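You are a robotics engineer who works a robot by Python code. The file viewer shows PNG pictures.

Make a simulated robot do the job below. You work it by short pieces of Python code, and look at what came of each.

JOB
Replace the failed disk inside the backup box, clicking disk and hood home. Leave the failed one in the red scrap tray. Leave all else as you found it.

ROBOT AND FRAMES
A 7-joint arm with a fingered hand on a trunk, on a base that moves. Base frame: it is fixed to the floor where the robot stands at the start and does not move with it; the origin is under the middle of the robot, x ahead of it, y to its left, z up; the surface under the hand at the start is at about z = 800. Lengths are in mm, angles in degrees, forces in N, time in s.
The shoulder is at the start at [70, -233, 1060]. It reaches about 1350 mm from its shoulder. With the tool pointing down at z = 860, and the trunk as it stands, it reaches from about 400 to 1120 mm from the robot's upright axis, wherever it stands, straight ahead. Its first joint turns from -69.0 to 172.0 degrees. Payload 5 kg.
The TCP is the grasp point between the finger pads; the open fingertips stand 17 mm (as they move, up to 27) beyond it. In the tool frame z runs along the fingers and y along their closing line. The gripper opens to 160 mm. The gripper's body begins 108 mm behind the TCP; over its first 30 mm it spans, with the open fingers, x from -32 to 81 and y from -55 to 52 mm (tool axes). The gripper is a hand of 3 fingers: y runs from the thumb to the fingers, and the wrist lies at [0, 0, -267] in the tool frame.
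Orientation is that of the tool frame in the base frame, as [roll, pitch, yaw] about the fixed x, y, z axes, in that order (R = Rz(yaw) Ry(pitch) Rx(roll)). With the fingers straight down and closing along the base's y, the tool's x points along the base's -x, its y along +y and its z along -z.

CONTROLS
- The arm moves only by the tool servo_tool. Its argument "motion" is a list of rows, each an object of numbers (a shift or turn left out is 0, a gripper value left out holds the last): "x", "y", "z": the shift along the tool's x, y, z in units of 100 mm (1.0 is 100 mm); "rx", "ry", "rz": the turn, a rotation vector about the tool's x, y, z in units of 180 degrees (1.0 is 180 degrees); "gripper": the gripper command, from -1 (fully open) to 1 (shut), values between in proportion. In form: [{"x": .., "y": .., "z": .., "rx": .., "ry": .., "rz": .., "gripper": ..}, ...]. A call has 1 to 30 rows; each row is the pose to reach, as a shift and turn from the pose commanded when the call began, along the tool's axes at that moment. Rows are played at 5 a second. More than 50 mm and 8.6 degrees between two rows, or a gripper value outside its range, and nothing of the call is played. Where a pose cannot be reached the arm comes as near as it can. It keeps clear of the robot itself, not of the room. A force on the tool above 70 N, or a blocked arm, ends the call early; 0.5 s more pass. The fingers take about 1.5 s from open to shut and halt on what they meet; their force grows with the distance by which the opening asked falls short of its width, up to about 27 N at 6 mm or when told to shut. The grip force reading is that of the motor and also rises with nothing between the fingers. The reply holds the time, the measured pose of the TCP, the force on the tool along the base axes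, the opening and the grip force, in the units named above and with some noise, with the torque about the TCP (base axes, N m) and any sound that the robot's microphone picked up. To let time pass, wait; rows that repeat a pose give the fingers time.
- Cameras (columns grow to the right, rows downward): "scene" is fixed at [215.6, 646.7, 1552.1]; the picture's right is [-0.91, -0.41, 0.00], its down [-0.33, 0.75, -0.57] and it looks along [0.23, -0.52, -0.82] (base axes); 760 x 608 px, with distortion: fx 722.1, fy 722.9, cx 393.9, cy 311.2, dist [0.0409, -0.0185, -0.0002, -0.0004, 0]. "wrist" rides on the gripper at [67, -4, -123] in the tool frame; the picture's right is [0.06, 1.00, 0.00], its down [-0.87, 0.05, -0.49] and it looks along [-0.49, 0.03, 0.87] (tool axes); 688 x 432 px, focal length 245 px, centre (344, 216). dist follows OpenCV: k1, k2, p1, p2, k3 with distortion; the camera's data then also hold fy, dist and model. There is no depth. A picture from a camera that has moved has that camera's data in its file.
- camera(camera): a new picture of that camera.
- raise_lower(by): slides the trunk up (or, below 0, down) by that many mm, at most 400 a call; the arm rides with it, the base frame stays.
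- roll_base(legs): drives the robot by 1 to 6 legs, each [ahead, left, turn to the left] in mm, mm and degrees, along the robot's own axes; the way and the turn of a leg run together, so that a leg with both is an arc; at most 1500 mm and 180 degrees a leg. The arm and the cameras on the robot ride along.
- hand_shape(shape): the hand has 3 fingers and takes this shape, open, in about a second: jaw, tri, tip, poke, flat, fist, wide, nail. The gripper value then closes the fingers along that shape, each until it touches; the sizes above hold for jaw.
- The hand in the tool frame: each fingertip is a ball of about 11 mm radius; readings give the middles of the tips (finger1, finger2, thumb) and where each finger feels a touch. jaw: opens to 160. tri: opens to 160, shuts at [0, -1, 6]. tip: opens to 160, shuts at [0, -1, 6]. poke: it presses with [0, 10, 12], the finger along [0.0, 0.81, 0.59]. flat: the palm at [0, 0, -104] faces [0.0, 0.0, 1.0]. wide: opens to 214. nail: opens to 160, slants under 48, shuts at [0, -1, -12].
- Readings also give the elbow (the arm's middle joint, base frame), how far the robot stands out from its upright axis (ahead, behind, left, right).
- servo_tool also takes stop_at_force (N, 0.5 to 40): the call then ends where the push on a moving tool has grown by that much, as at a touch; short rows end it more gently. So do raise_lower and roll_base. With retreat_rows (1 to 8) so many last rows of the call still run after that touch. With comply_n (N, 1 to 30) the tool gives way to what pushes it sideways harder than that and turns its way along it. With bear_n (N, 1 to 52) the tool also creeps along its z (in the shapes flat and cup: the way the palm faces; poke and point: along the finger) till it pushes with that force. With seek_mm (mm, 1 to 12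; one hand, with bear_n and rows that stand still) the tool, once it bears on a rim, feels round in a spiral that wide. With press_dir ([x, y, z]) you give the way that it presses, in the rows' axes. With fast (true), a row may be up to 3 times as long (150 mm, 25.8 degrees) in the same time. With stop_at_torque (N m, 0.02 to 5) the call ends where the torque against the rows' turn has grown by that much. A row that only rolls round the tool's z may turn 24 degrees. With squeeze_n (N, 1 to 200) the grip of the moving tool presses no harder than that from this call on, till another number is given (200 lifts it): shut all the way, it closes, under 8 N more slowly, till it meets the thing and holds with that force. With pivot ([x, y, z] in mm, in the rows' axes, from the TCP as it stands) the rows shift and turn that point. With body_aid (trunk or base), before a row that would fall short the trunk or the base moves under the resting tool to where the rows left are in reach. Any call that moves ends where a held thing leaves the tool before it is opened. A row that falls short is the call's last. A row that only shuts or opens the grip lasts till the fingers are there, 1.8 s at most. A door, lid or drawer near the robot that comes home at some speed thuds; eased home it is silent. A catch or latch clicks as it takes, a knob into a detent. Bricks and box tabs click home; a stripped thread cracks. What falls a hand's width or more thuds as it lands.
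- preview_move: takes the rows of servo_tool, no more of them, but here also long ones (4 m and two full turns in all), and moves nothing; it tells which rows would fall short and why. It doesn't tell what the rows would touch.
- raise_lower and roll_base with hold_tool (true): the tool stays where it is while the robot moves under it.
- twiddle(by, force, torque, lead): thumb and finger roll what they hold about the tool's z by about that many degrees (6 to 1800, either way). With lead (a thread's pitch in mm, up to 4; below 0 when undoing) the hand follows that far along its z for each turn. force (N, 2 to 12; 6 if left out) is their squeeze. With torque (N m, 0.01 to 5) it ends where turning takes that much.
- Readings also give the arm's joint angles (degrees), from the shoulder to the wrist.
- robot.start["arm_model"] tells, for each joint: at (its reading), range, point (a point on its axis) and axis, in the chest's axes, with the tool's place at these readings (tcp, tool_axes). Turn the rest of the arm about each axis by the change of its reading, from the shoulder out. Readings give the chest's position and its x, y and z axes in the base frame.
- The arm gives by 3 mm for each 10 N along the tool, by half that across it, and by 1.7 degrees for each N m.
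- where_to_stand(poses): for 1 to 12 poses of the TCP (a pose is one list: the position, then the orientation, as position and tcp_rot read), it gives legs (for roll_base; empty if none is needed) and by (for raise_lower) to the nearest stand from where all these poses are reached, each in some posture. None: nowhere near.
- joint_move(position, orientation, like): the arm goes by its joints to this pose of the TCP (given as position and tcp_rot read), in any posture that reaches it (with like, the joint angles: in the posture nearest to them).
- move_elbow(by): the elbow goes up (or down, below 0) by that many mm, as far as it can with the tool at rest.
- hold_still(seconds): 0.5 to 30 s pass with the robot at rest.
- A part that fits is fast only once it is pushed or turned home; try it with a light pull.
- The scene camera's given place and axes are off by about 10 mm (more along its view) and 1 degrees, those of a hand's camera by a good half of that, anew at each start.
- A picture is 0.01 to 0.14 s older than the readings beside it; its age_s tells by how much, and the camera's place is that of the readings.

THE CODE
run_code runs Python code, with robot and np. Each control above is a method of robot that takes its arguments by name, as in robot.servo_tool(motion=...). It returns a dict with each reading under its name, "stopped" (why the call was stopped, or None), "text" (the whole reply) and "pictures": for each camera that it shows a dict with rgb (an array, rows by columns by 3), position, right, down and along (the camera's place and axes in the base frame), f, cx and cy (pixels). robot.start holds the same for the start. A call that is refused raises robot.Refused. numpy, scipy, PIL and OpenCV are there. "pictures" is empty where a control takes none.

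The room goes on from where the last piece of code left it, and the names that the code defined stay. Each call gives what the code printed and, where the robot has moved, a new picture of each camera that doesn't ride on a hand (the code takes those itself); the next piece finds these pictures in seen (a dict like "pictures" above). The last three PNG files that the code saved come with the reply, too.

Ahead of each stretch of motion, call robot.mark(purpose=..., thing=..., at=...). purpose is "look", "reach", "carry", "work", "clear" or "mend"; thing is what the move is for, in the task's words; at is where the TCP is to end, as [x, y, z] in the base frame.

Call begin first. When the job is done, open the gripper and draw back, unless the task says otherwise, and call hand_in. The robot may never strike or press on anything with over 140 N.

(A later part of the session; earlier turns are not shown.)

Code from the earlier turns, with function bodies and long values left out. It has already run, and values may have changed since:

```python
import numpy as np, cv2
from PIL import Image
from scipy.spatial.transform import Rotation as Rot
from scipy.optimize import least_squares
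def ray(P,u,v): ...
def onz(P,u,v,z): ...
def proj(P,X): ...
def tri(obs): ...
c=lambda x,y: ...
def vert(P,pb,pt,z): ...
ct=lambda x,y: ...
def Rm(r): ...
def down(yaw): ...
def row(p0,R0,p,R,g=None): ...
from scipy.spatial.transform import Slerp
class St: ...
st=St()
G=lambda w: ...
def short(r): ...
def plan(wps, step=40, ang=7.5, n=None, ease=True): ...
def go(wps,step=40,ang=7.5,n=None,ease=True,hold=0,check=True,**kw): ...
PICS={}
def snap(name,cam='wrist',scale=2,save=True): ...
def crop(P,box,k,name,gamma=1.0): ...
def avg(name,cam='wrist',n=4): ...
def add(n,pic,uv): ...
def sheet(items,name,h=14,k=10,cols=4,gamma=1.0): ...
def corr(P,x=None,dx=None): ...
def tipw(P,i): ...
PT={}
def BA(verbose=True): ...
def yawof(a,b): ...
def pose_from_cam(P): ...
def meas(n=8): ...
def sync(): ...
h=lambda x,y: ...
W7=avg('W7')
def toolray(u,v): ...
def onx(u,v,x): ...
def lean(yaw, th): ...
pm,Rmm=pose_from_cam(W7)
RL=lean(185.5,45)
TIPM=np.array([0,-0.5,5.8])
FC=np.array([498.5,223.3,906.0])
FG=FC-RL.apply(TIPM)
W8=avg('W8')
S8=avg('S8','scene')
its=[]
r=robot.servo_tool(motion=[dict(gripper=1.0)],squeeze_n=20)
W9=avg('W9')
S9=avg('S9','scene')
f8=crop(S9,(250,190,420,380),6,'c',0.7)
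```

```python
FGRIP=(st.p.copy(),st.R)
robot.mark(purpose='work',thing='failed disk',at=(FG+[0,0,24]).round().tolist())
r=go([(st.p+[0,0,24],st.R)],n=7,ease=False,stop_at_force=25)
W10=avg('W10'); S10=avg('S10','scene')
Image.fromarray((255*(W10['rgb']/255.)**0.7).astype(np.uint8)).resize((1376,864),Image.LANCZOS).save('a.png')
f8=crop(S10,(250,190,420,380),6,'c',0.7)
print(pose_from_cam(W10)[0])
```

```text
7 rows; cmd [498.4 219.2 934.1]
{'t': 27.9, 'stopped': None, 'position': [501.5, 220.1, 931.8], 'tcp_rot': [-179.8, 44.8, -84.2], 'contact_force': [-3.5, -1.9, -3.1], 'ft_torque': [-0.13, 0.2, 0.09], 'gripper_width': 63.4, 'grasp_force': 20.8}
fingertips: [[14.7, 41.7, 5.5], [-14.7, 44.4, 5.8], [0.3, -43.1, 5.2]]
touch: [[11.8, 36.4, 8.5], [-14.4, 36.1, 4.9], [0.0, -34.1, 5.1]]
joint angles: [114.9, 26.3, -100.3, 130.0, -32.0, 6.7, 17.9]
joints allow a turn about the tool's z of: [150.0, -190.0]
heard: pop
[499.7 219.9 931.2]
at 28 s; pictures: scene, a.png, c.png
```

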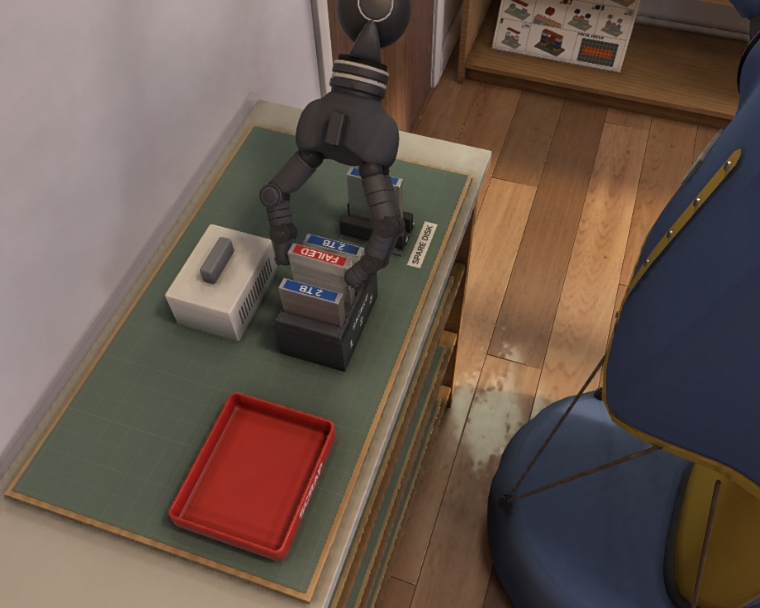

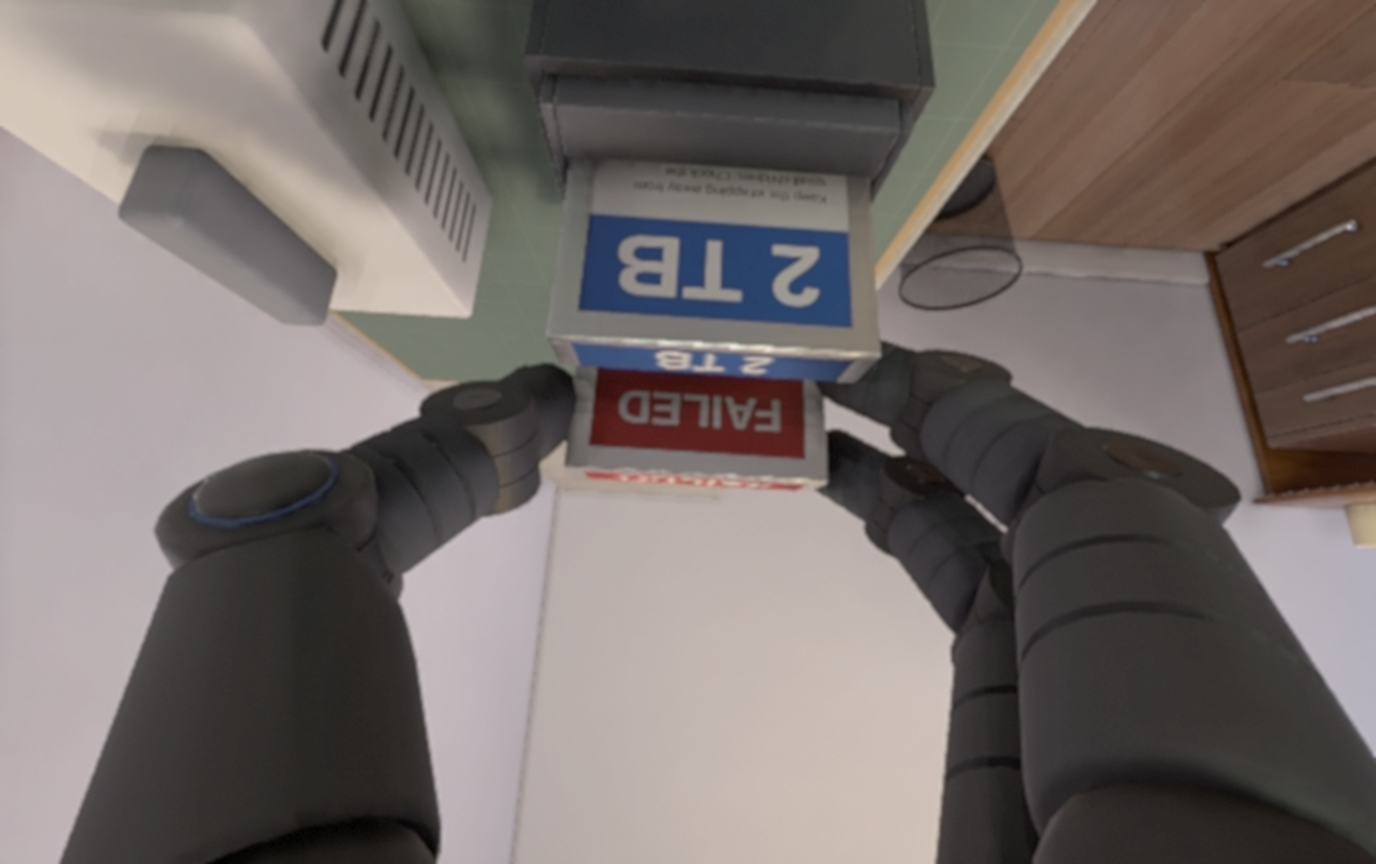

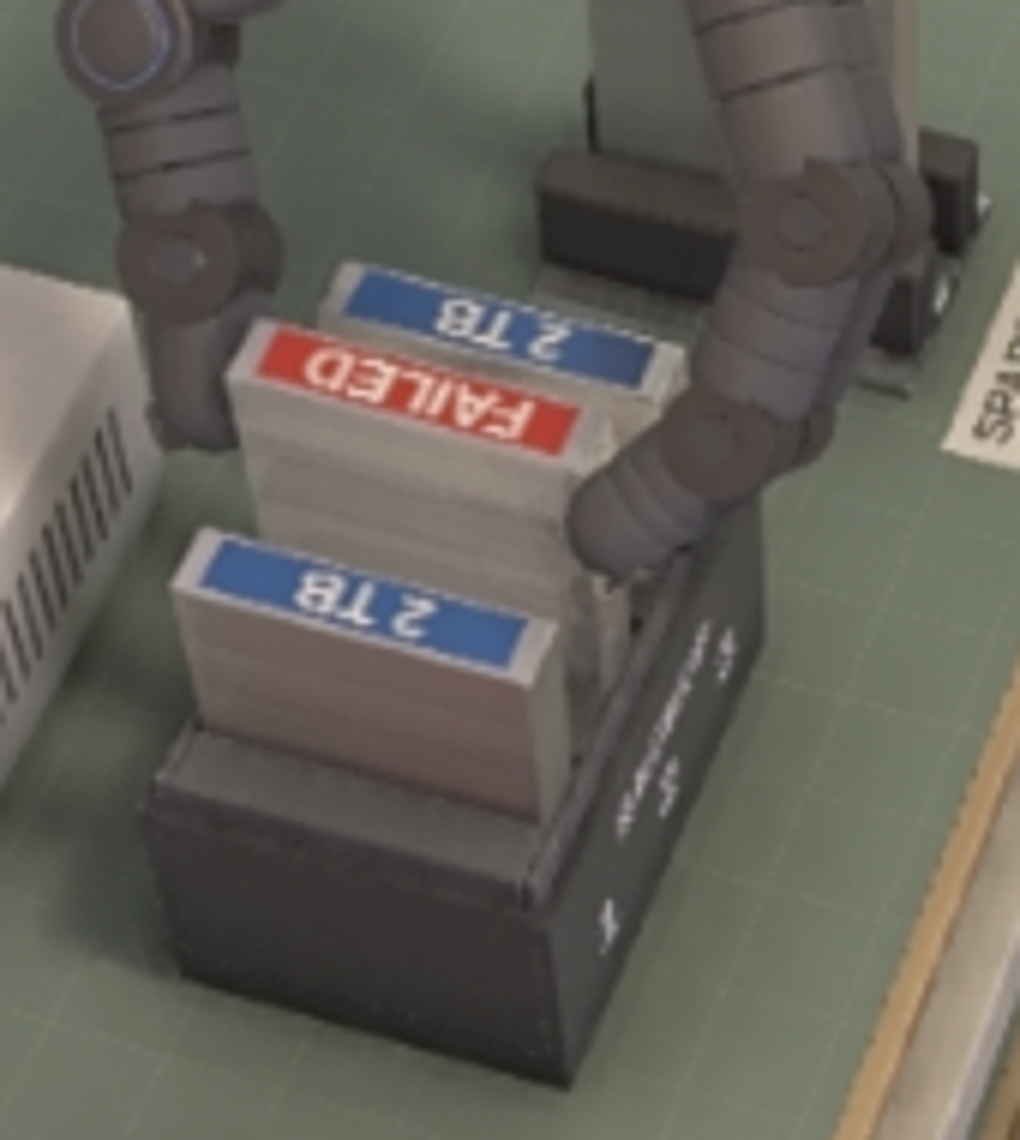

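```python
robot.mark(purpose='carry',thing='failed disk',at=[478,430,900])
p=st.p
r=go([(p+[-1.8,-0.7,12],st.R),(p+[-2.2,-0.8,45],st.R),(p+[-2.2,-0.8,98],st.R)],step=16)
W11=avg('W11'); S11=avg('S11','scene')
Image.fromarray((255*(W11['rgb']/255.)**0.7).astype(np.uint8)).resize((1376,864),Image.LANCZOS).save('a.png')
f11=crop(S11,(240,160,420,380),5,'c',0.6)
print(pose_from_cam(W11)[0],(RL.inv()*pose_from_cam(W11)[1]).as_rotvec(degrees=True))
```

```text
8 rows; cmd [ 496.2  218.4 1032.1]
{'t': 29.7, 'stopped': None, 'position': [497.4, 217.9, 1030.7], 'tcp_rot': [-179.5, 44.8, -84.1], 'contact_force': [0.6, -0.4, -1.1], 'ft_torque': [-0.02, -0.03, 0.03], 'gripper_width': 61.0, 'grasp_force': 20.1}
fingertips: [[14.8, 37.0, 5.9], [-14.3, 45.1, 6.9], [-0.1, -40.5, 5.2]]
touch: [[10.9, 36.5, 15.6], [-14.4, 36.7, 5.6], [-0.1, -33.6, 4.8]]
joint angles: [121.4, 27.9, -94.6, 127.8, -34.1, 15.5, 23.7]
joints allow a turn about the tool's z of: [150.0, -200.0]
[ 497.4  218.7 1031.9] [ 0.2  0.2 -0.3]
at 30 s; pictures: scene, a.png, c.png
```

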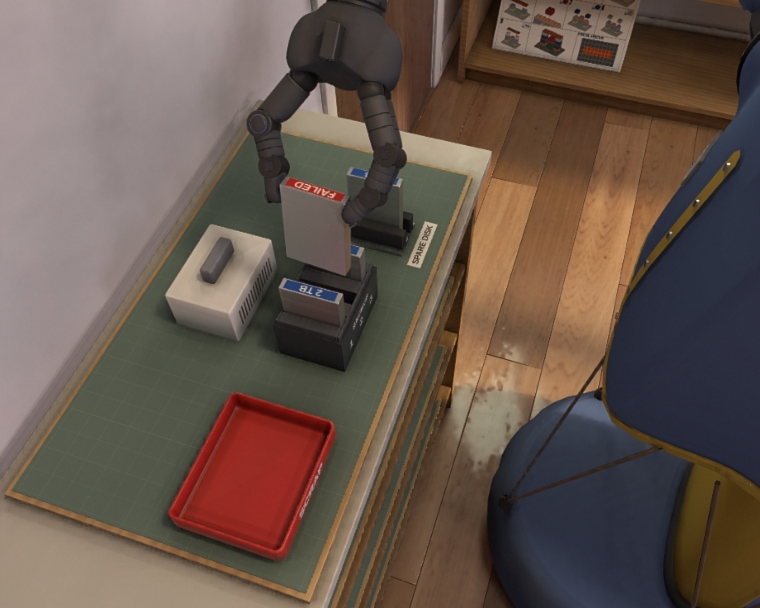

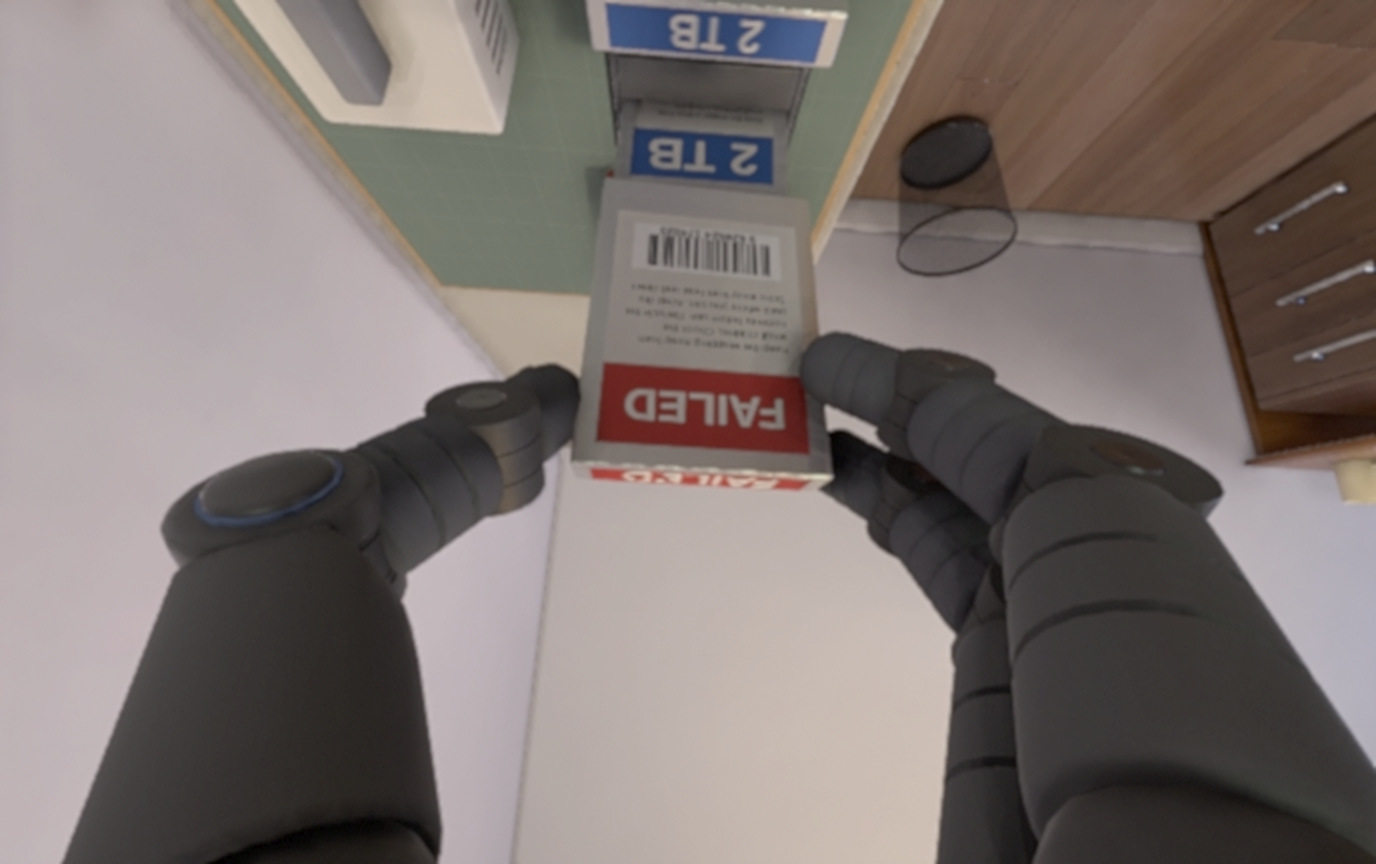

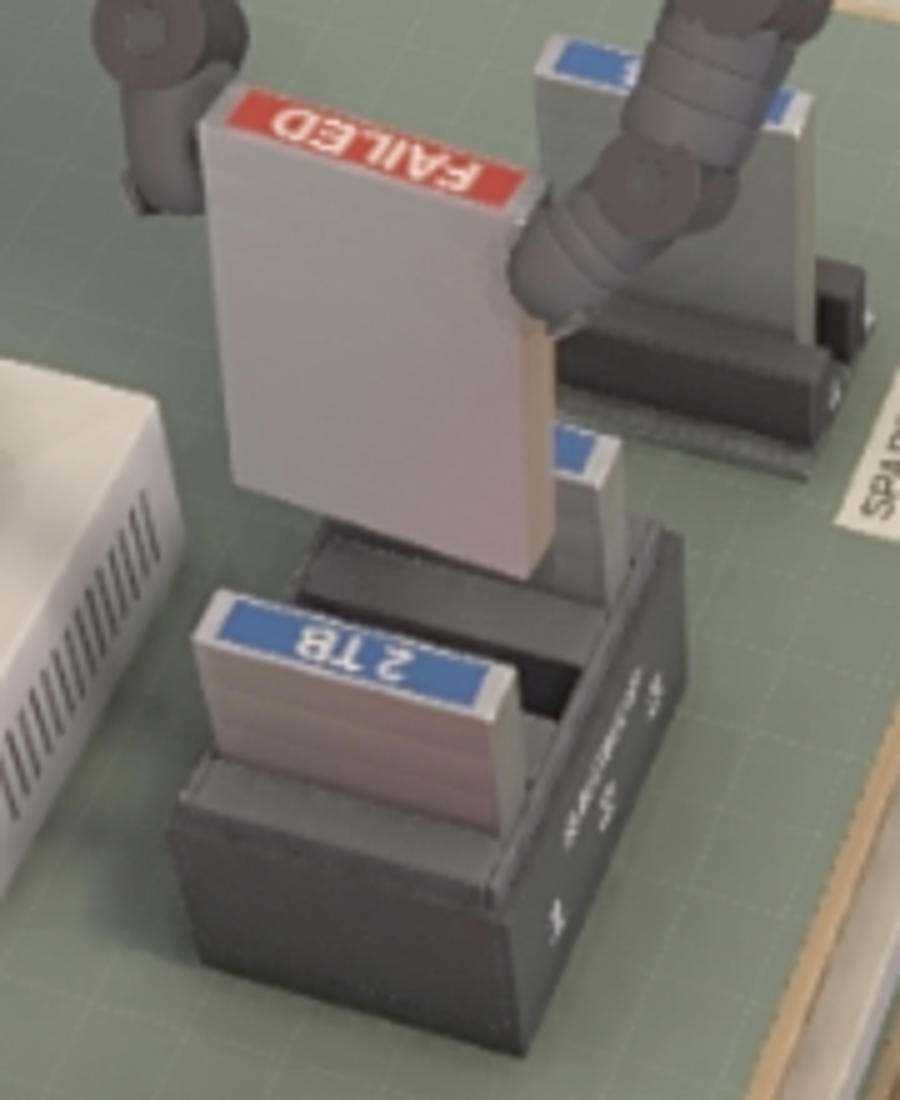

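```python
def corner(n,H):
    return np.array([34.7 if n[0]=='p' else -34.7, 7.3 if n[1]=='p' else -7.3, 0 if n[2]=='t' else -H])
def fitdisk(obs,c0,H=None,R0=None):
    R0=R0 or Rot.from_euler('z',5.5,degrees=True)
    def res(x):
        R=R0*Rot.from_rotvec(np.radians(x[3:6])); HH=H or x[6]
        return np.concatenate([proj(corr(PICS[k]),x[:3]+R.apply(corner(n,HH)))[0]-uv for k,n,uv in obs]+[[(x[6]-100)*0.01]])
    o=least_squares(res,np.r_[c0,0,0,0,100.]); x=o.x
    print('top centre',x[:3],'rot',x[3:6].round(2).tolist(),'H',x[6].round(1),'res',o.fun)
    return x[:3],R0*Rot.from_rotvec(np.radians(x[3:6]))
obs=[('W11','pmb',h(604,179)),('W11','mmb',h(808,199)),('W11','pmt',h(572,462)),('W11','mmt',h(834,476)),
 ('S11','ppt',f11(198,122)),('S11','pmt',f11(232,84)),('S11','mmt',f11(545,180)),('S11','mpt',f11(519,222)),('S11','ppb',f11(233,483)),('S11','mpb',f11(527,579)),('S11','mmb',f11(555,540))]
dc,dR=fitdisk(obs,[497,223,1046])
l=st.last
for i in range(3): print(i,dR.inv().apply(tipw(W11,i)-dc), dR.inv().apply(np.array(l['position'])+Rm(l).apply(l['touch'][i])-dc))
print('bottom',dc+dR.apply([0,0,-100]))
```

```text
top centre [ 495.   222.3 1046.1] rot [6.36, -0.87, -3.35] H 98.8 res [ 0.  -0.4  0.   0.5 -0.8  0.1 -0.6  0.2 -0.1  0.6 -0.  -0.5  2.  -0.
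  0.9  0.7 -0.2  0.3 -0.1  0.5 -0.1 -0.8 -0. ]
0 [-34.6 -16.3 -28.2] [-34.7  -7.2 -33.4]
1 [-43.8   6.6 -10.8] [-35.4   6.4  -9.8]
2 [ 42.2  -0.5 -19.3] [ 35.4  -1.2 -18.9]
bottom [495.8 233.5 946.7]
at 30 s; pictures: none, as the robot has not moved
```

```python
def resync(P,w=0.5):
    pm,Rmm=pose_from_cam(P); l=P['last']; m=(pm+np.array(l['position']))/2
    st.p=st.p+w*(m-st.p); st.R=Rmm
resync(W11,0.8)
pm,Rmm=pose_from_cam(W11)
inP=Rmm.inv().apply(dc-pm); inR=Rmm.inv()*dR
def tcp_for(top,yaw):
    Rd=Rot.from_euler('z',yaw,degrees=True); R=Rd*inR.inv(); return np.array(top,float)-R.apply(inP),R
pT,RT=tcp_for([477.7,432,814.5+100+18],4.0); print(pT,RT.as_euler('xyz',degrees=True))
Rh=Slerp([0,1],Rot.concatenate([st.R,RT]))(0.5)
robot.mark(purpose='carry',thing='failed disk',at=(pT-[0,0,18]).round().tolist())
r=go([([489,310,1034],Rh),([480,405,1000],RT),(pT+[0,0,30],RT),(pT,RT)],step=24)
W12=avg('W12'); S12=avg('S12','scene')
Image.fromarray((255*(W12['rgb']/255.)**0.7).astype(np.uint8)).resize((1376,864),Image.LANCZOS).save('a.png')
f12=crop(S12,(160,340,360,570),5,'c',0.7)
print(pose_from_cam(W12)[0])
```

```text
[480.2 426.8 918.8] [179.1  38.5 -83.1]
14 rows; cmd [480.2 426.8 918.8]
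{'t': 32.9, 'stopped': None, 'position': [481.5, 428.2, 918.5], 'tcp_rot': [179.0, 38.7, -83.2], 'contact_force': [-0.5, 0.3, -1.5], 'ft_torque': [-0.02, -0.01, 0.01], 'gripper_width': 61.0, 'grasp_force': 20.5}
fingertips: [[14.8, 37.0, 5.9], [-14.3, 45.1, 6.9], [-0.1, -40.5, 5.2]]
touch: [[11.3, 37.6, 16.1], [-15.1, 36.7, 5.6], [0.1, -32.8, 5.1]]
joint angles: [117.1, 0.7, -99.3, 112.0, -33.6, 8.2, 25.6]
joints allow a turn about the tool's z of: [160.0, -210.0]
[480.1 427.7 918.8]
at 33 s; pictures: scene, a.png, c.png
```

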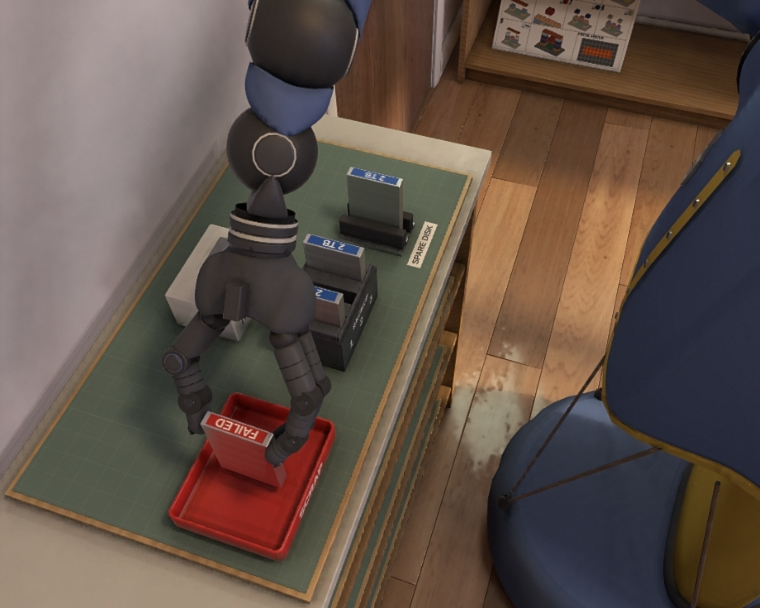

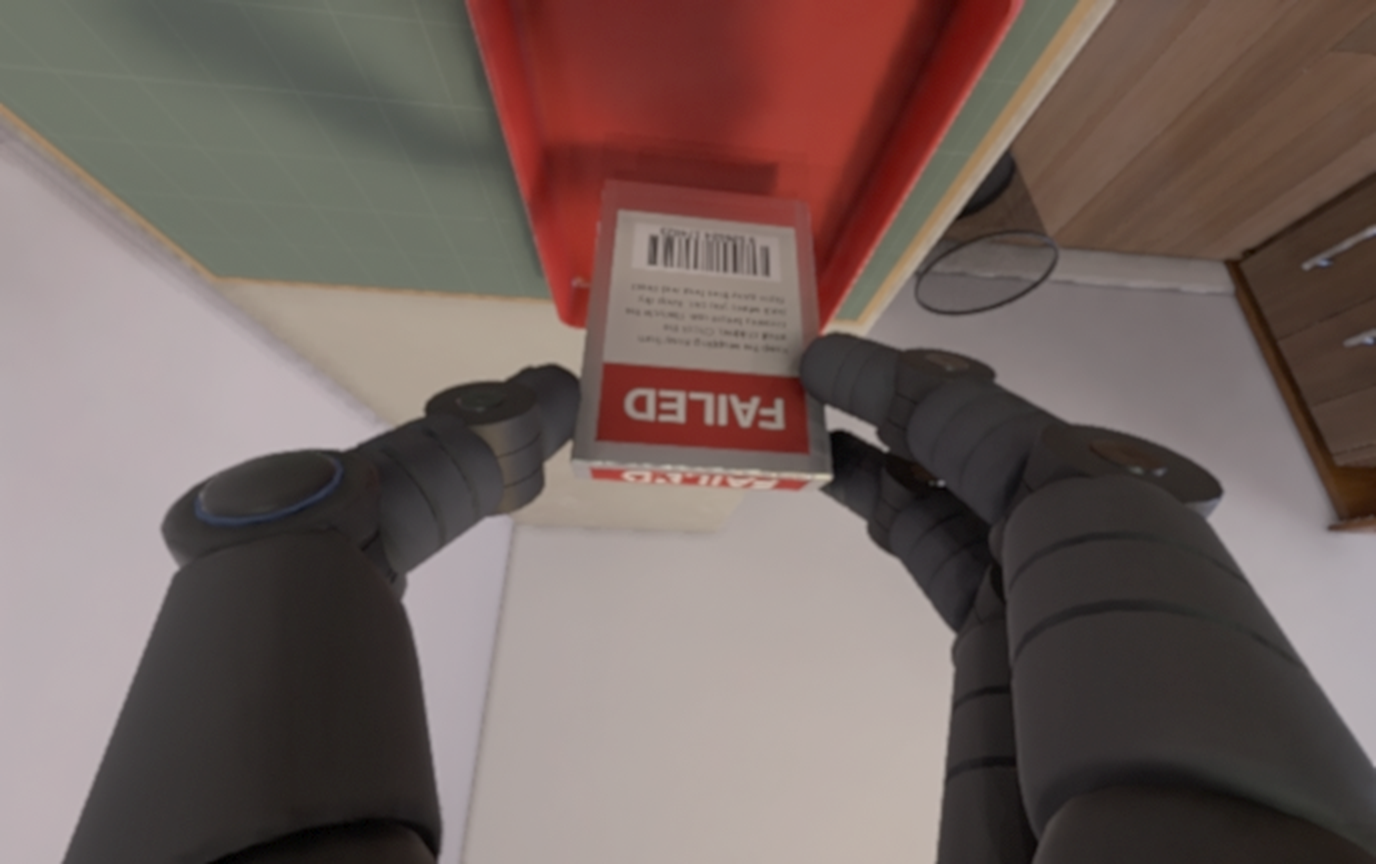

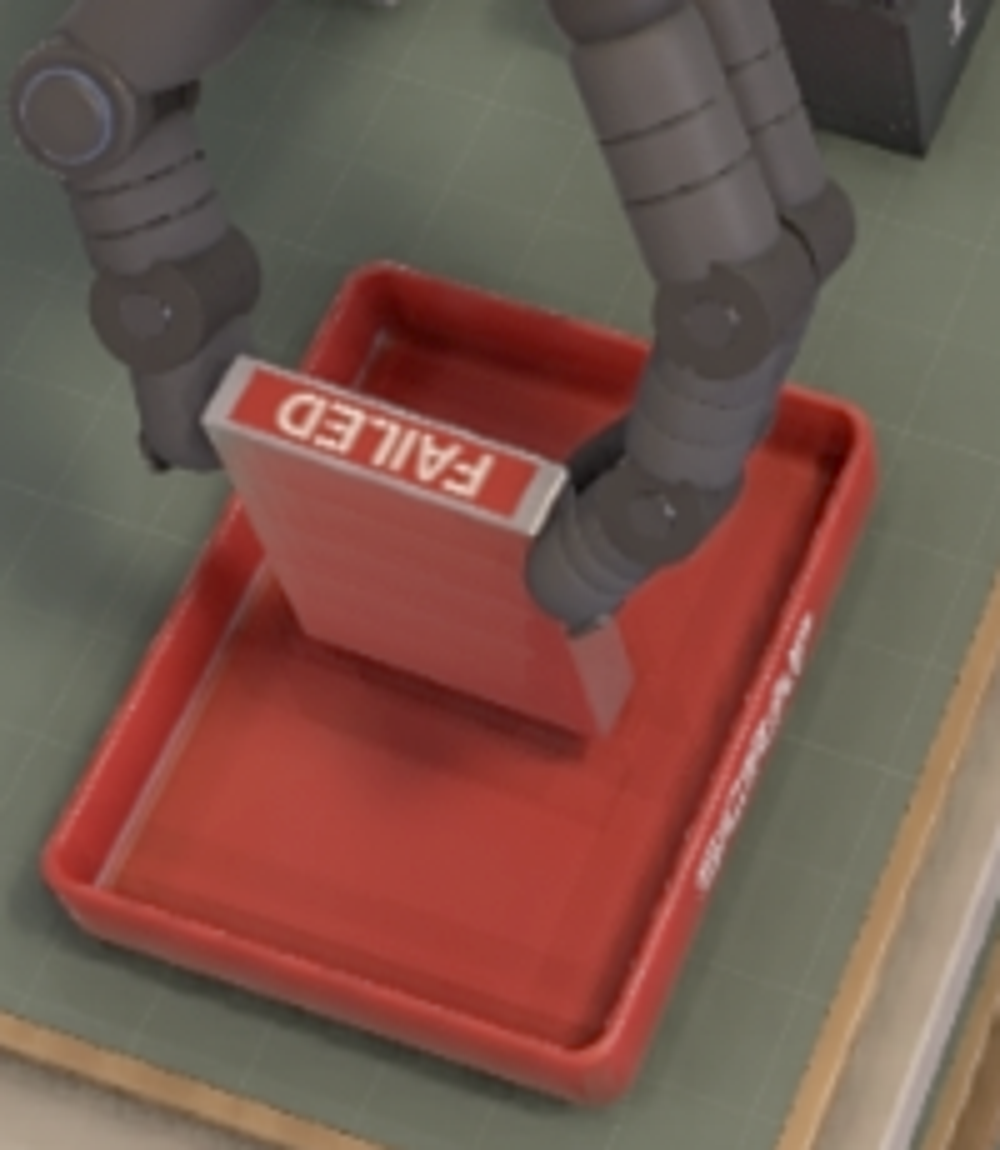

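```python
obs=[('W12','pmb',h(604,179)),('W12','mmb',h(808,199)),('W12','pmt',h(572,462)),('W12','mmt',h(834,476)),
 ('S12','ppt',f12(202,418)),('S12','pmt',f12(241,353)),('S12','mmt',f12(570,467)),('S12','mpt',f12(533,536)),('S12','ppb',f12(305,633)),('S12','mpb',f12(604,739)),('S12','mmb',f12(636,678))]
dc,dR=fitdisk(obs,[477,432,932])
tilt=dR.apply([0,0,1]); print('axis',tilt.round(3).tolist())
if np.hypot(*tilt[:2])<0.035:
    r=go([(st.p+[0,0,-24],st.R)],n=7,ease=False,stop_at_force=2.5)
    W13=avg('W13'); S13=avg('S13','scene')
    f13=crop(S13,(160,340,360,570),5,'c',0.7)
```

```text
top centre [478.4 432.  933. ] rot [0.6, -0.09, -1.57] H 98.8 res [-1.3 -0.2 -1.1  0.8 -2.3  0.5 -1.1  0.5  1.5  0.7  1.3  0.6  1.5  0.5
  2.   0.3  1.2  0.1  1.3  0.5  0.9  0.1 -0. ]
axis [-0.001, -0.011, 1.0]
7 rows; cmd [480.6 429.5 900.9]
{'t': 34.9, 'stopped': "stopped in row 7: the force on the tool changed by as much as was asked; the commanded pose now lies on the row's line, as far along as the tool got", 'position': [480.6, 429.5, 900.9], 'tcp_rot': [179.1, 38.7, -83.2], 'contact_force': [-0.4, 0.4, -1.3], 'ft_torque': [0.0, -0.03, 0.01], 'gripper_width': 61.0, 'grasp_force': 20.1}
fingertips: [[14.8, 37.0, 5.9], [-15.0, 44.4, 5.7], [-0.4, -41.3, 3.3]]
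touch: [[10.9, 36.6, 15.6], [-15.0, 36.9, 5.9], [0.1, -33.3, 4.4]]
joint angles: [115.8, 0.3, -100.1, 112.2, -33.5, 6.7, 24.9]
joints allow a turn about the tool's z of: [160.0, -210.0]
stopped in row 7: the force on the tool changed by as much as was asked; the commanded pose now lies on the row's line, as far along as the tool got
at 35 s; pictures: scene, c.png
```

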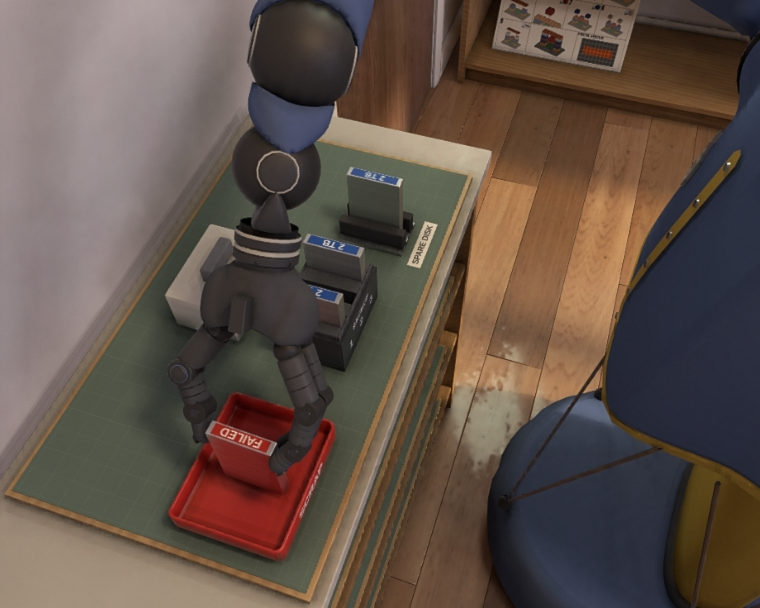

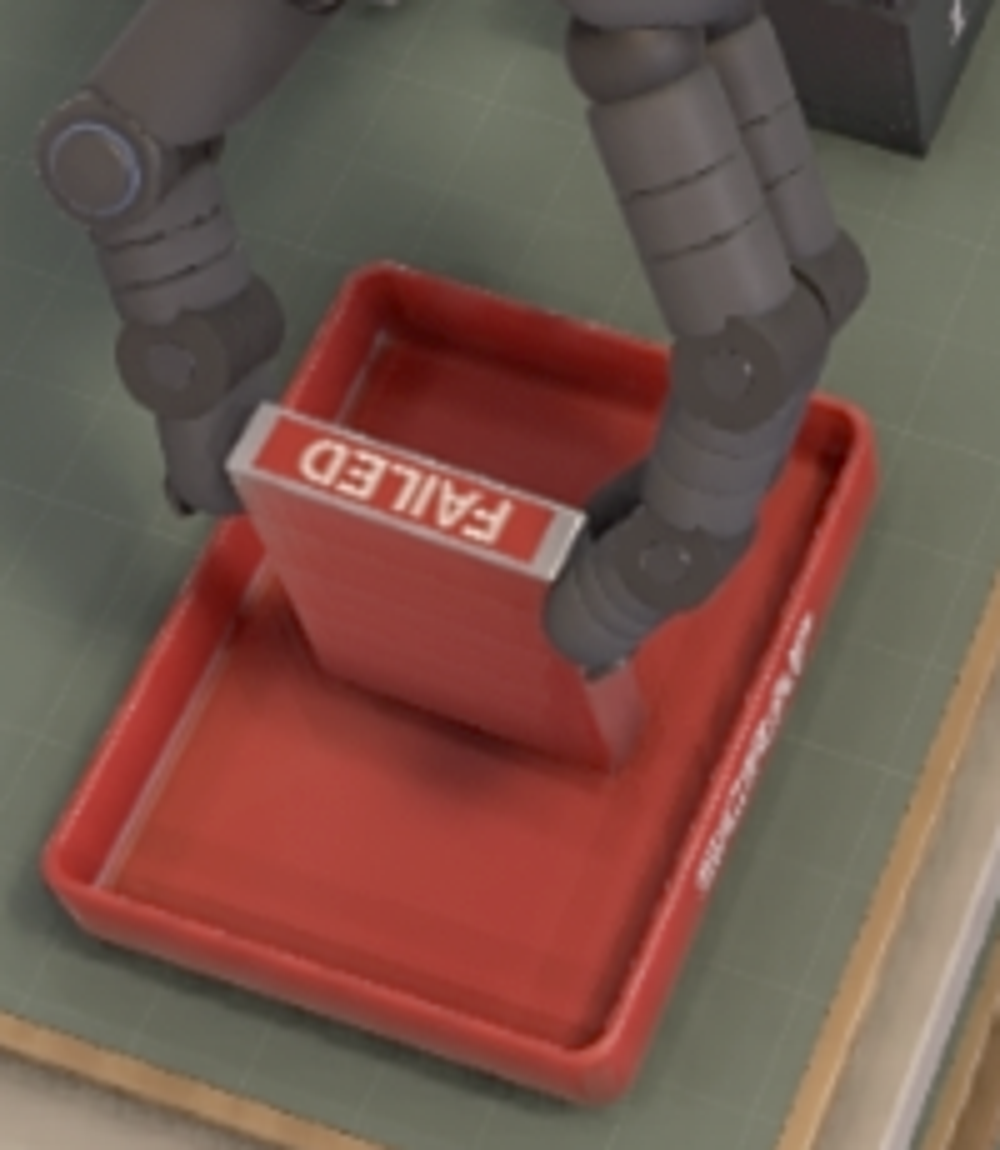

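```python
robot.mark(purpose='clear',thing='failed disk',at=[481,400,960])
r=robot.servo_tool(motion=[dict(gripper=G(w)) for w in (60,66,72,80,92,104,104)]); st.g=G(104); st.last=r; short(r)
W14=avg('W14'); S14=avg('S14','scene')
f13=crop(S14,(160,340,360,570),5,'c',0.7)
for th in (60,66,72):
    R=lean(185.5,th)
    wp=[([482,405,950],st.R),([490,300,1000],lean(185.5,50)),([505,120,1000],R),([509,60,950],R),([509,60,898],R),([509,60,1030],R),([498,218,1030],R),([498,218,908],R)]
    print(th,robot.preview_move(motion=[row(st.p,st.R,p,Q) for p,Q in wp])['text'])
```

```text
{'t': 37.6, 'stopped': None, 'position': [480.7, 429.5, 901.0], 'tcp_rot': [179.1, 38.7, -83.2], 'contact_force': [0.0, -0.2, 0.2], 'ft_torque': [0.01, 0.01, 0.02], 'gripper_width': 101.5, 'grasp_force': 0.0}
mean force: [0.14, -0.07, -0.14]
fingertips: [[14.9, 61.7, 7.3], [-14.6, 62.2, 6.5], [0.5, -63.8, 4.9]]
joint angles: [115.8, 0.3, -100.1, 112.2, -33.5, 6.7, 24.9]
joints allow a turn about the tool's z of: [160.0, -210.0]
60 every row is in reach
fingertips at the last pose, as now bent (base frame): [[438.0, 209.0, 891.0], [436.0, 224.0, 917.0], [562.0, 227.0, 905.0]]
66 every row is in reach
fingertips at the last pose, as now bent (base frame): [[437.0, 211.0, 891.0], [436.0, 223.0, 919.0], [562.0, 227.0, 906.0]]
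72 every row is in reach
fingertips at the last pose, as now bent (base frame): [[437.0, 212.0, 892.0], [436.0, 222.0, 920.0], [562.0, 227.0, 906.0]]
at 38 s; pictures: scene, c.png
```

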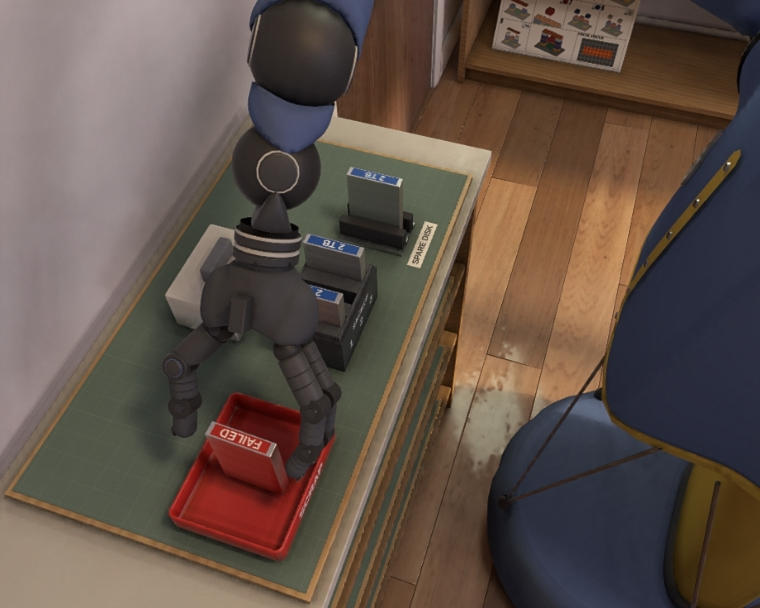

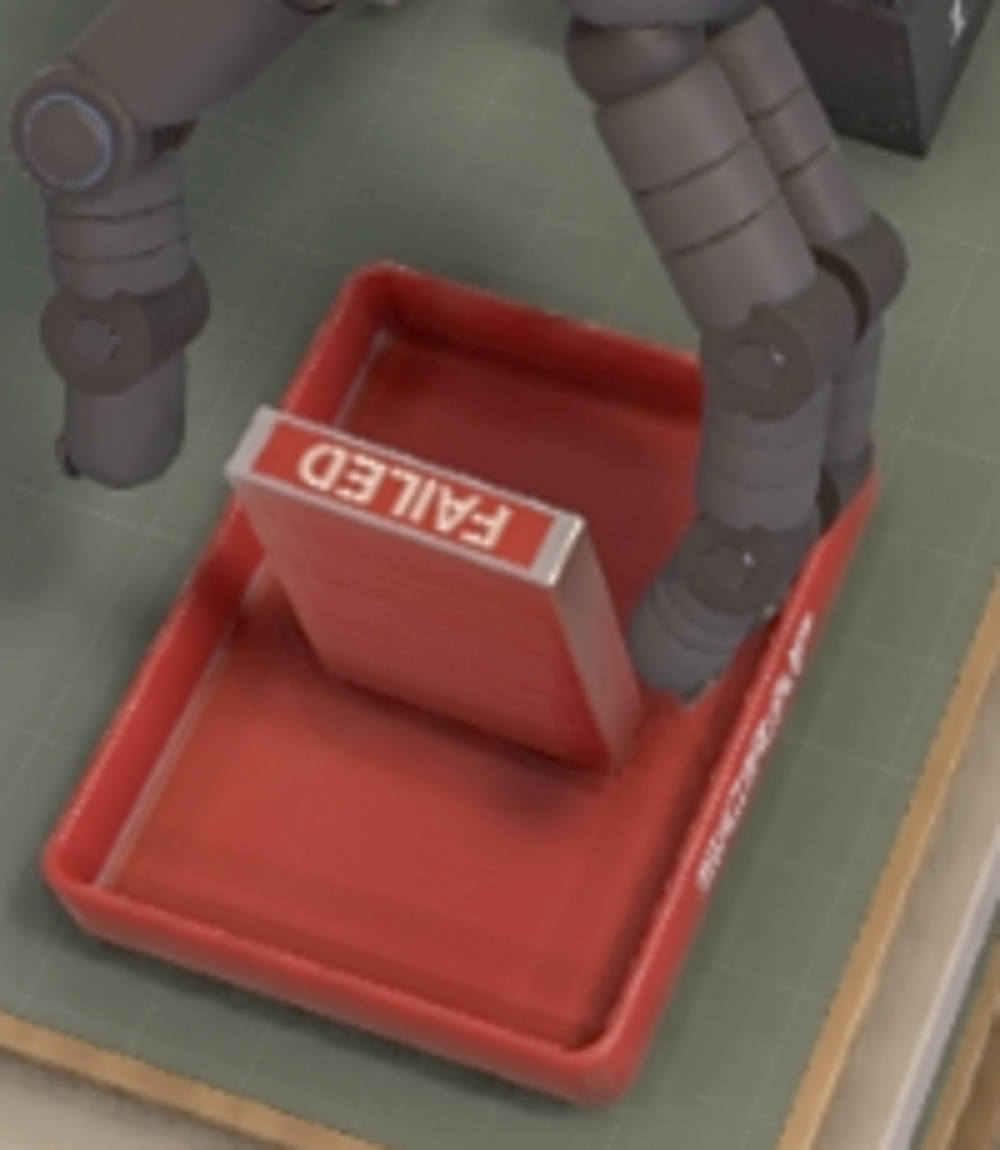

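```python
Rbx=Rot.from_euler('z',5.5,degrees=True); BC=np.array([498.3,223.3,0])
loc=lambda X: Rbx.inv().apply(np.array(X)-BC)
def ony(P,u,v,yl):
    o,d=ray(corr(P),u,v); o=loc(o); d=Rbx.inv().apply(d); return o+d*(yl-o[1])/d[1]
print('shoulder',ony(W8,*h(505,141),-58.4),ony(W8,*h(936,171),-58.4))
print('lip',ony(W8,*h(536,192),-55),ony(W8,*h(899,218),-55),ony(W8,*h(521,189),-55),ony(W8,*h(914,218),-55))
print('d3 foot',ony(W8,*h(553,238),-41.3),ony(W8,*h(868,256),-41.3))
resync(W14,1.0)
RS=lean(185.5,68)
SC=np.array([509.0,64.1,916-19.0]); SG=SC-RS.apply(TIPM); print(SG)
robot.mark(purpose='clear',thing='failed disk',at=[483,405,960])
wp=[([483,405,955],st.R,G(104)),([491,310,995],lean(185.5,46),G(104)),([504,140,995],lean(185.5,63),G(100)),(SG+[0.5,-4,62],RS,G(96)),(SG+[0,0,30],RS,G(94))]
robot.mark(purpose='reach',thing='spare disk',at=SG.round().tolist())
r=go(wp,step=36,hold=1)
W15=avg('W15'); S15=avg('S15','scene')
Image.fromarray((255*(W15['rgb']/255.)**0.7).astype(np.uint8)).resize((1376,864),Image.LANCZOS).save('a.png')
f15=crop(S15,(290,80,470,280),5,'c',0.7)
print(pose_from_cam(W15)[0],(RS.inv()*pose_from_cam(W15)[1]).as_rotvec(degrees=True))
```

```text
shoulder [ 41.3 -58.4 874.6] [-40.4 -58.4 874.2]
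lip [ 35.4 -55.  882.5] [-34.2 -55.  882.6] [ 38.3 -55.  882.1] [-37.2 -55.  882.3]
d3 foot [ 35.3 -41.3 882.3] [-33.7 -41.3 881.4]
[509.   58.7 899.2]
16 rows; cmd [509.   58.7 929.2]
{'t': 41.2, 'stopped': None, 'position': [508.4, 55.6, 927.8], 'tcp_rot': [-179.6, 67.9, -84.4], 'contact_force': [0.6, 0.9, -0.2], 'ft_torque': [0.03, 0.01, -0.04], 'gripper_width': 94.7, 'grasp_force': 0.0}
fingertips: [[14.3, 57.7, 6.3], [-15.0, 57.1, 7.0], [-0.1, -58.9, 5.7]]
joint angles: [100.8, 56.5, -102.5, 137.7, -16.0, 14.0, -4.6]
joints allow a turn about the tool's z of: [170.0, -160.0]
[507.4  55.  929.3] [-0.   0.2 -0.2]
at 41 s; pictures: scene, a.png, c.png
```

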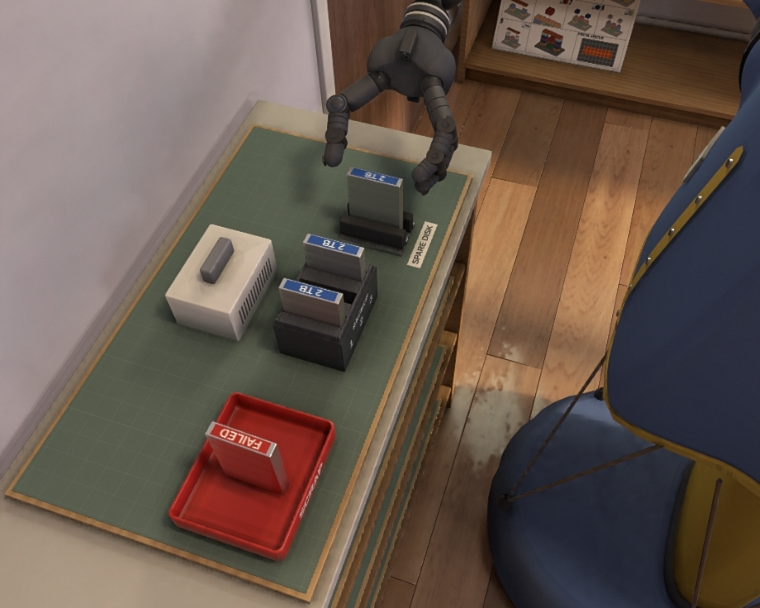

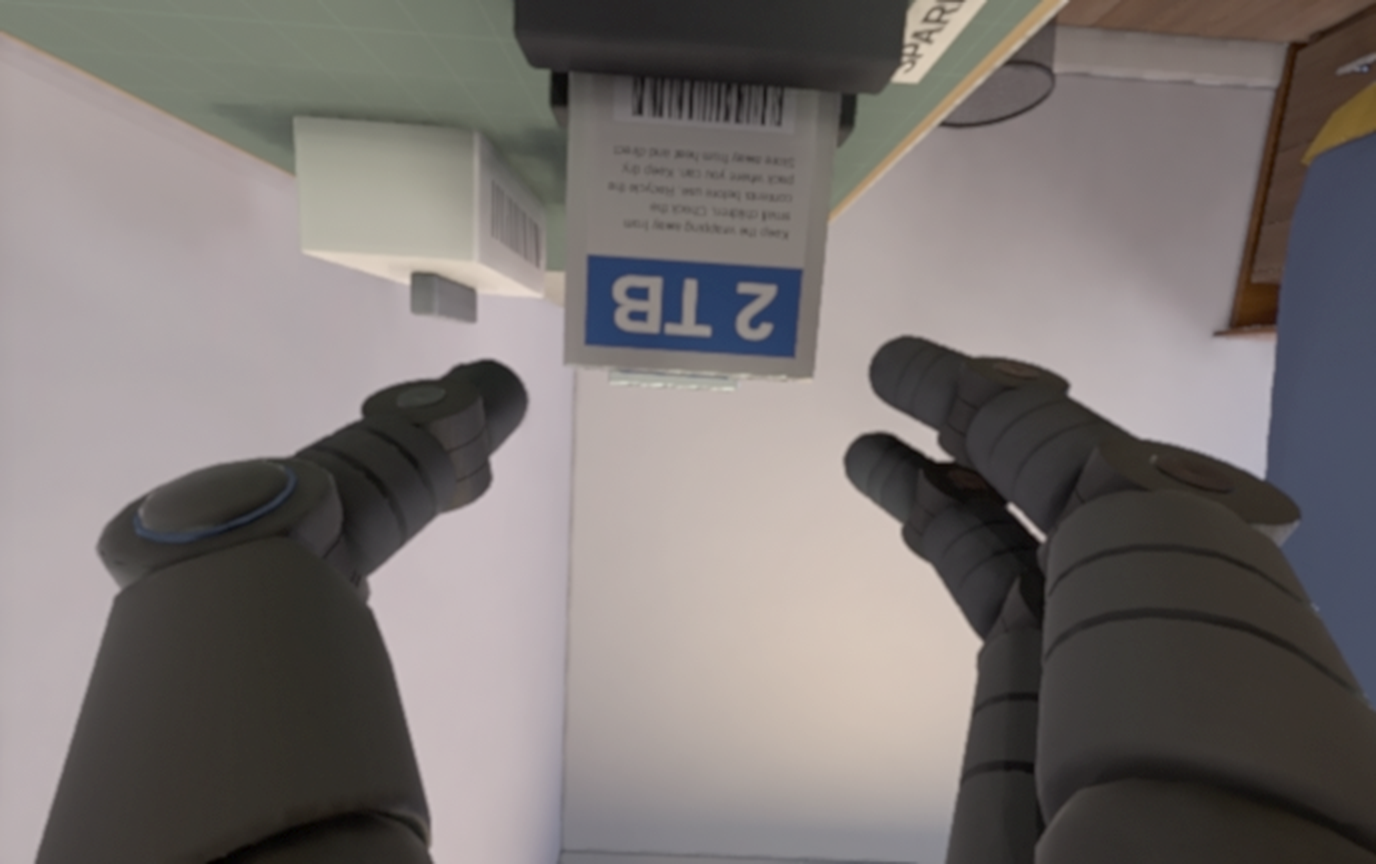

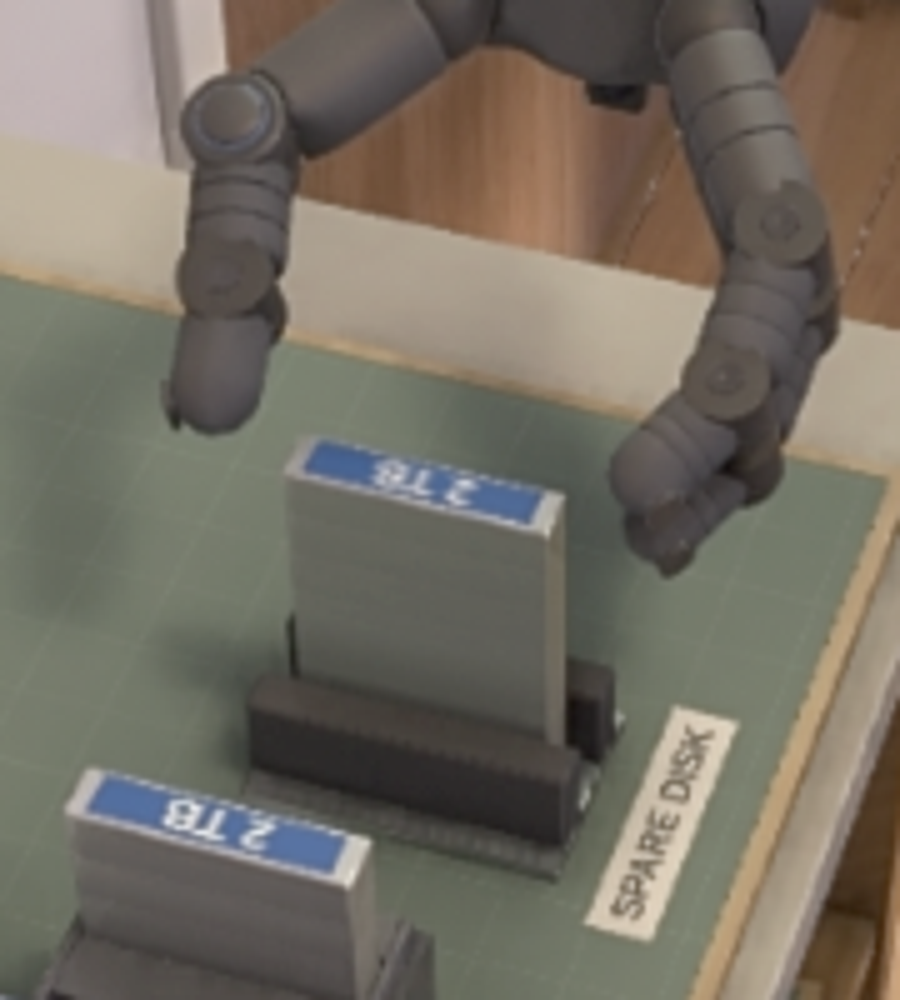

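```python
its=[('W15',*proj(corr(W15),PT[n])[0]) for n in ('sp_pm','sp_mm')]+[('W15',292.6,172),('W15',397.5,178.5),('W15',294,127),('W15',400.5,134)]+[('W15',*proj(corr(W15),PT[n])[0]) for n in ('d3_pm','d3_mm')]
sheet(its,'a',gamma=0.8)
for i,uv in ((2,f15(214,388)),(1,f15(652,472))): print(i,tipw(S15,i),proj(corr(S15),tipw(S15,i)),np.array(uv))
```

```text
2 [566.6  66.3 925.9] [[331.2 158.2]] [332.4 157.2]
1 [450.4  62.5 938.9] [[418.9 175.7]] [420. 174.]
at 41 s; pictures: a.png
```

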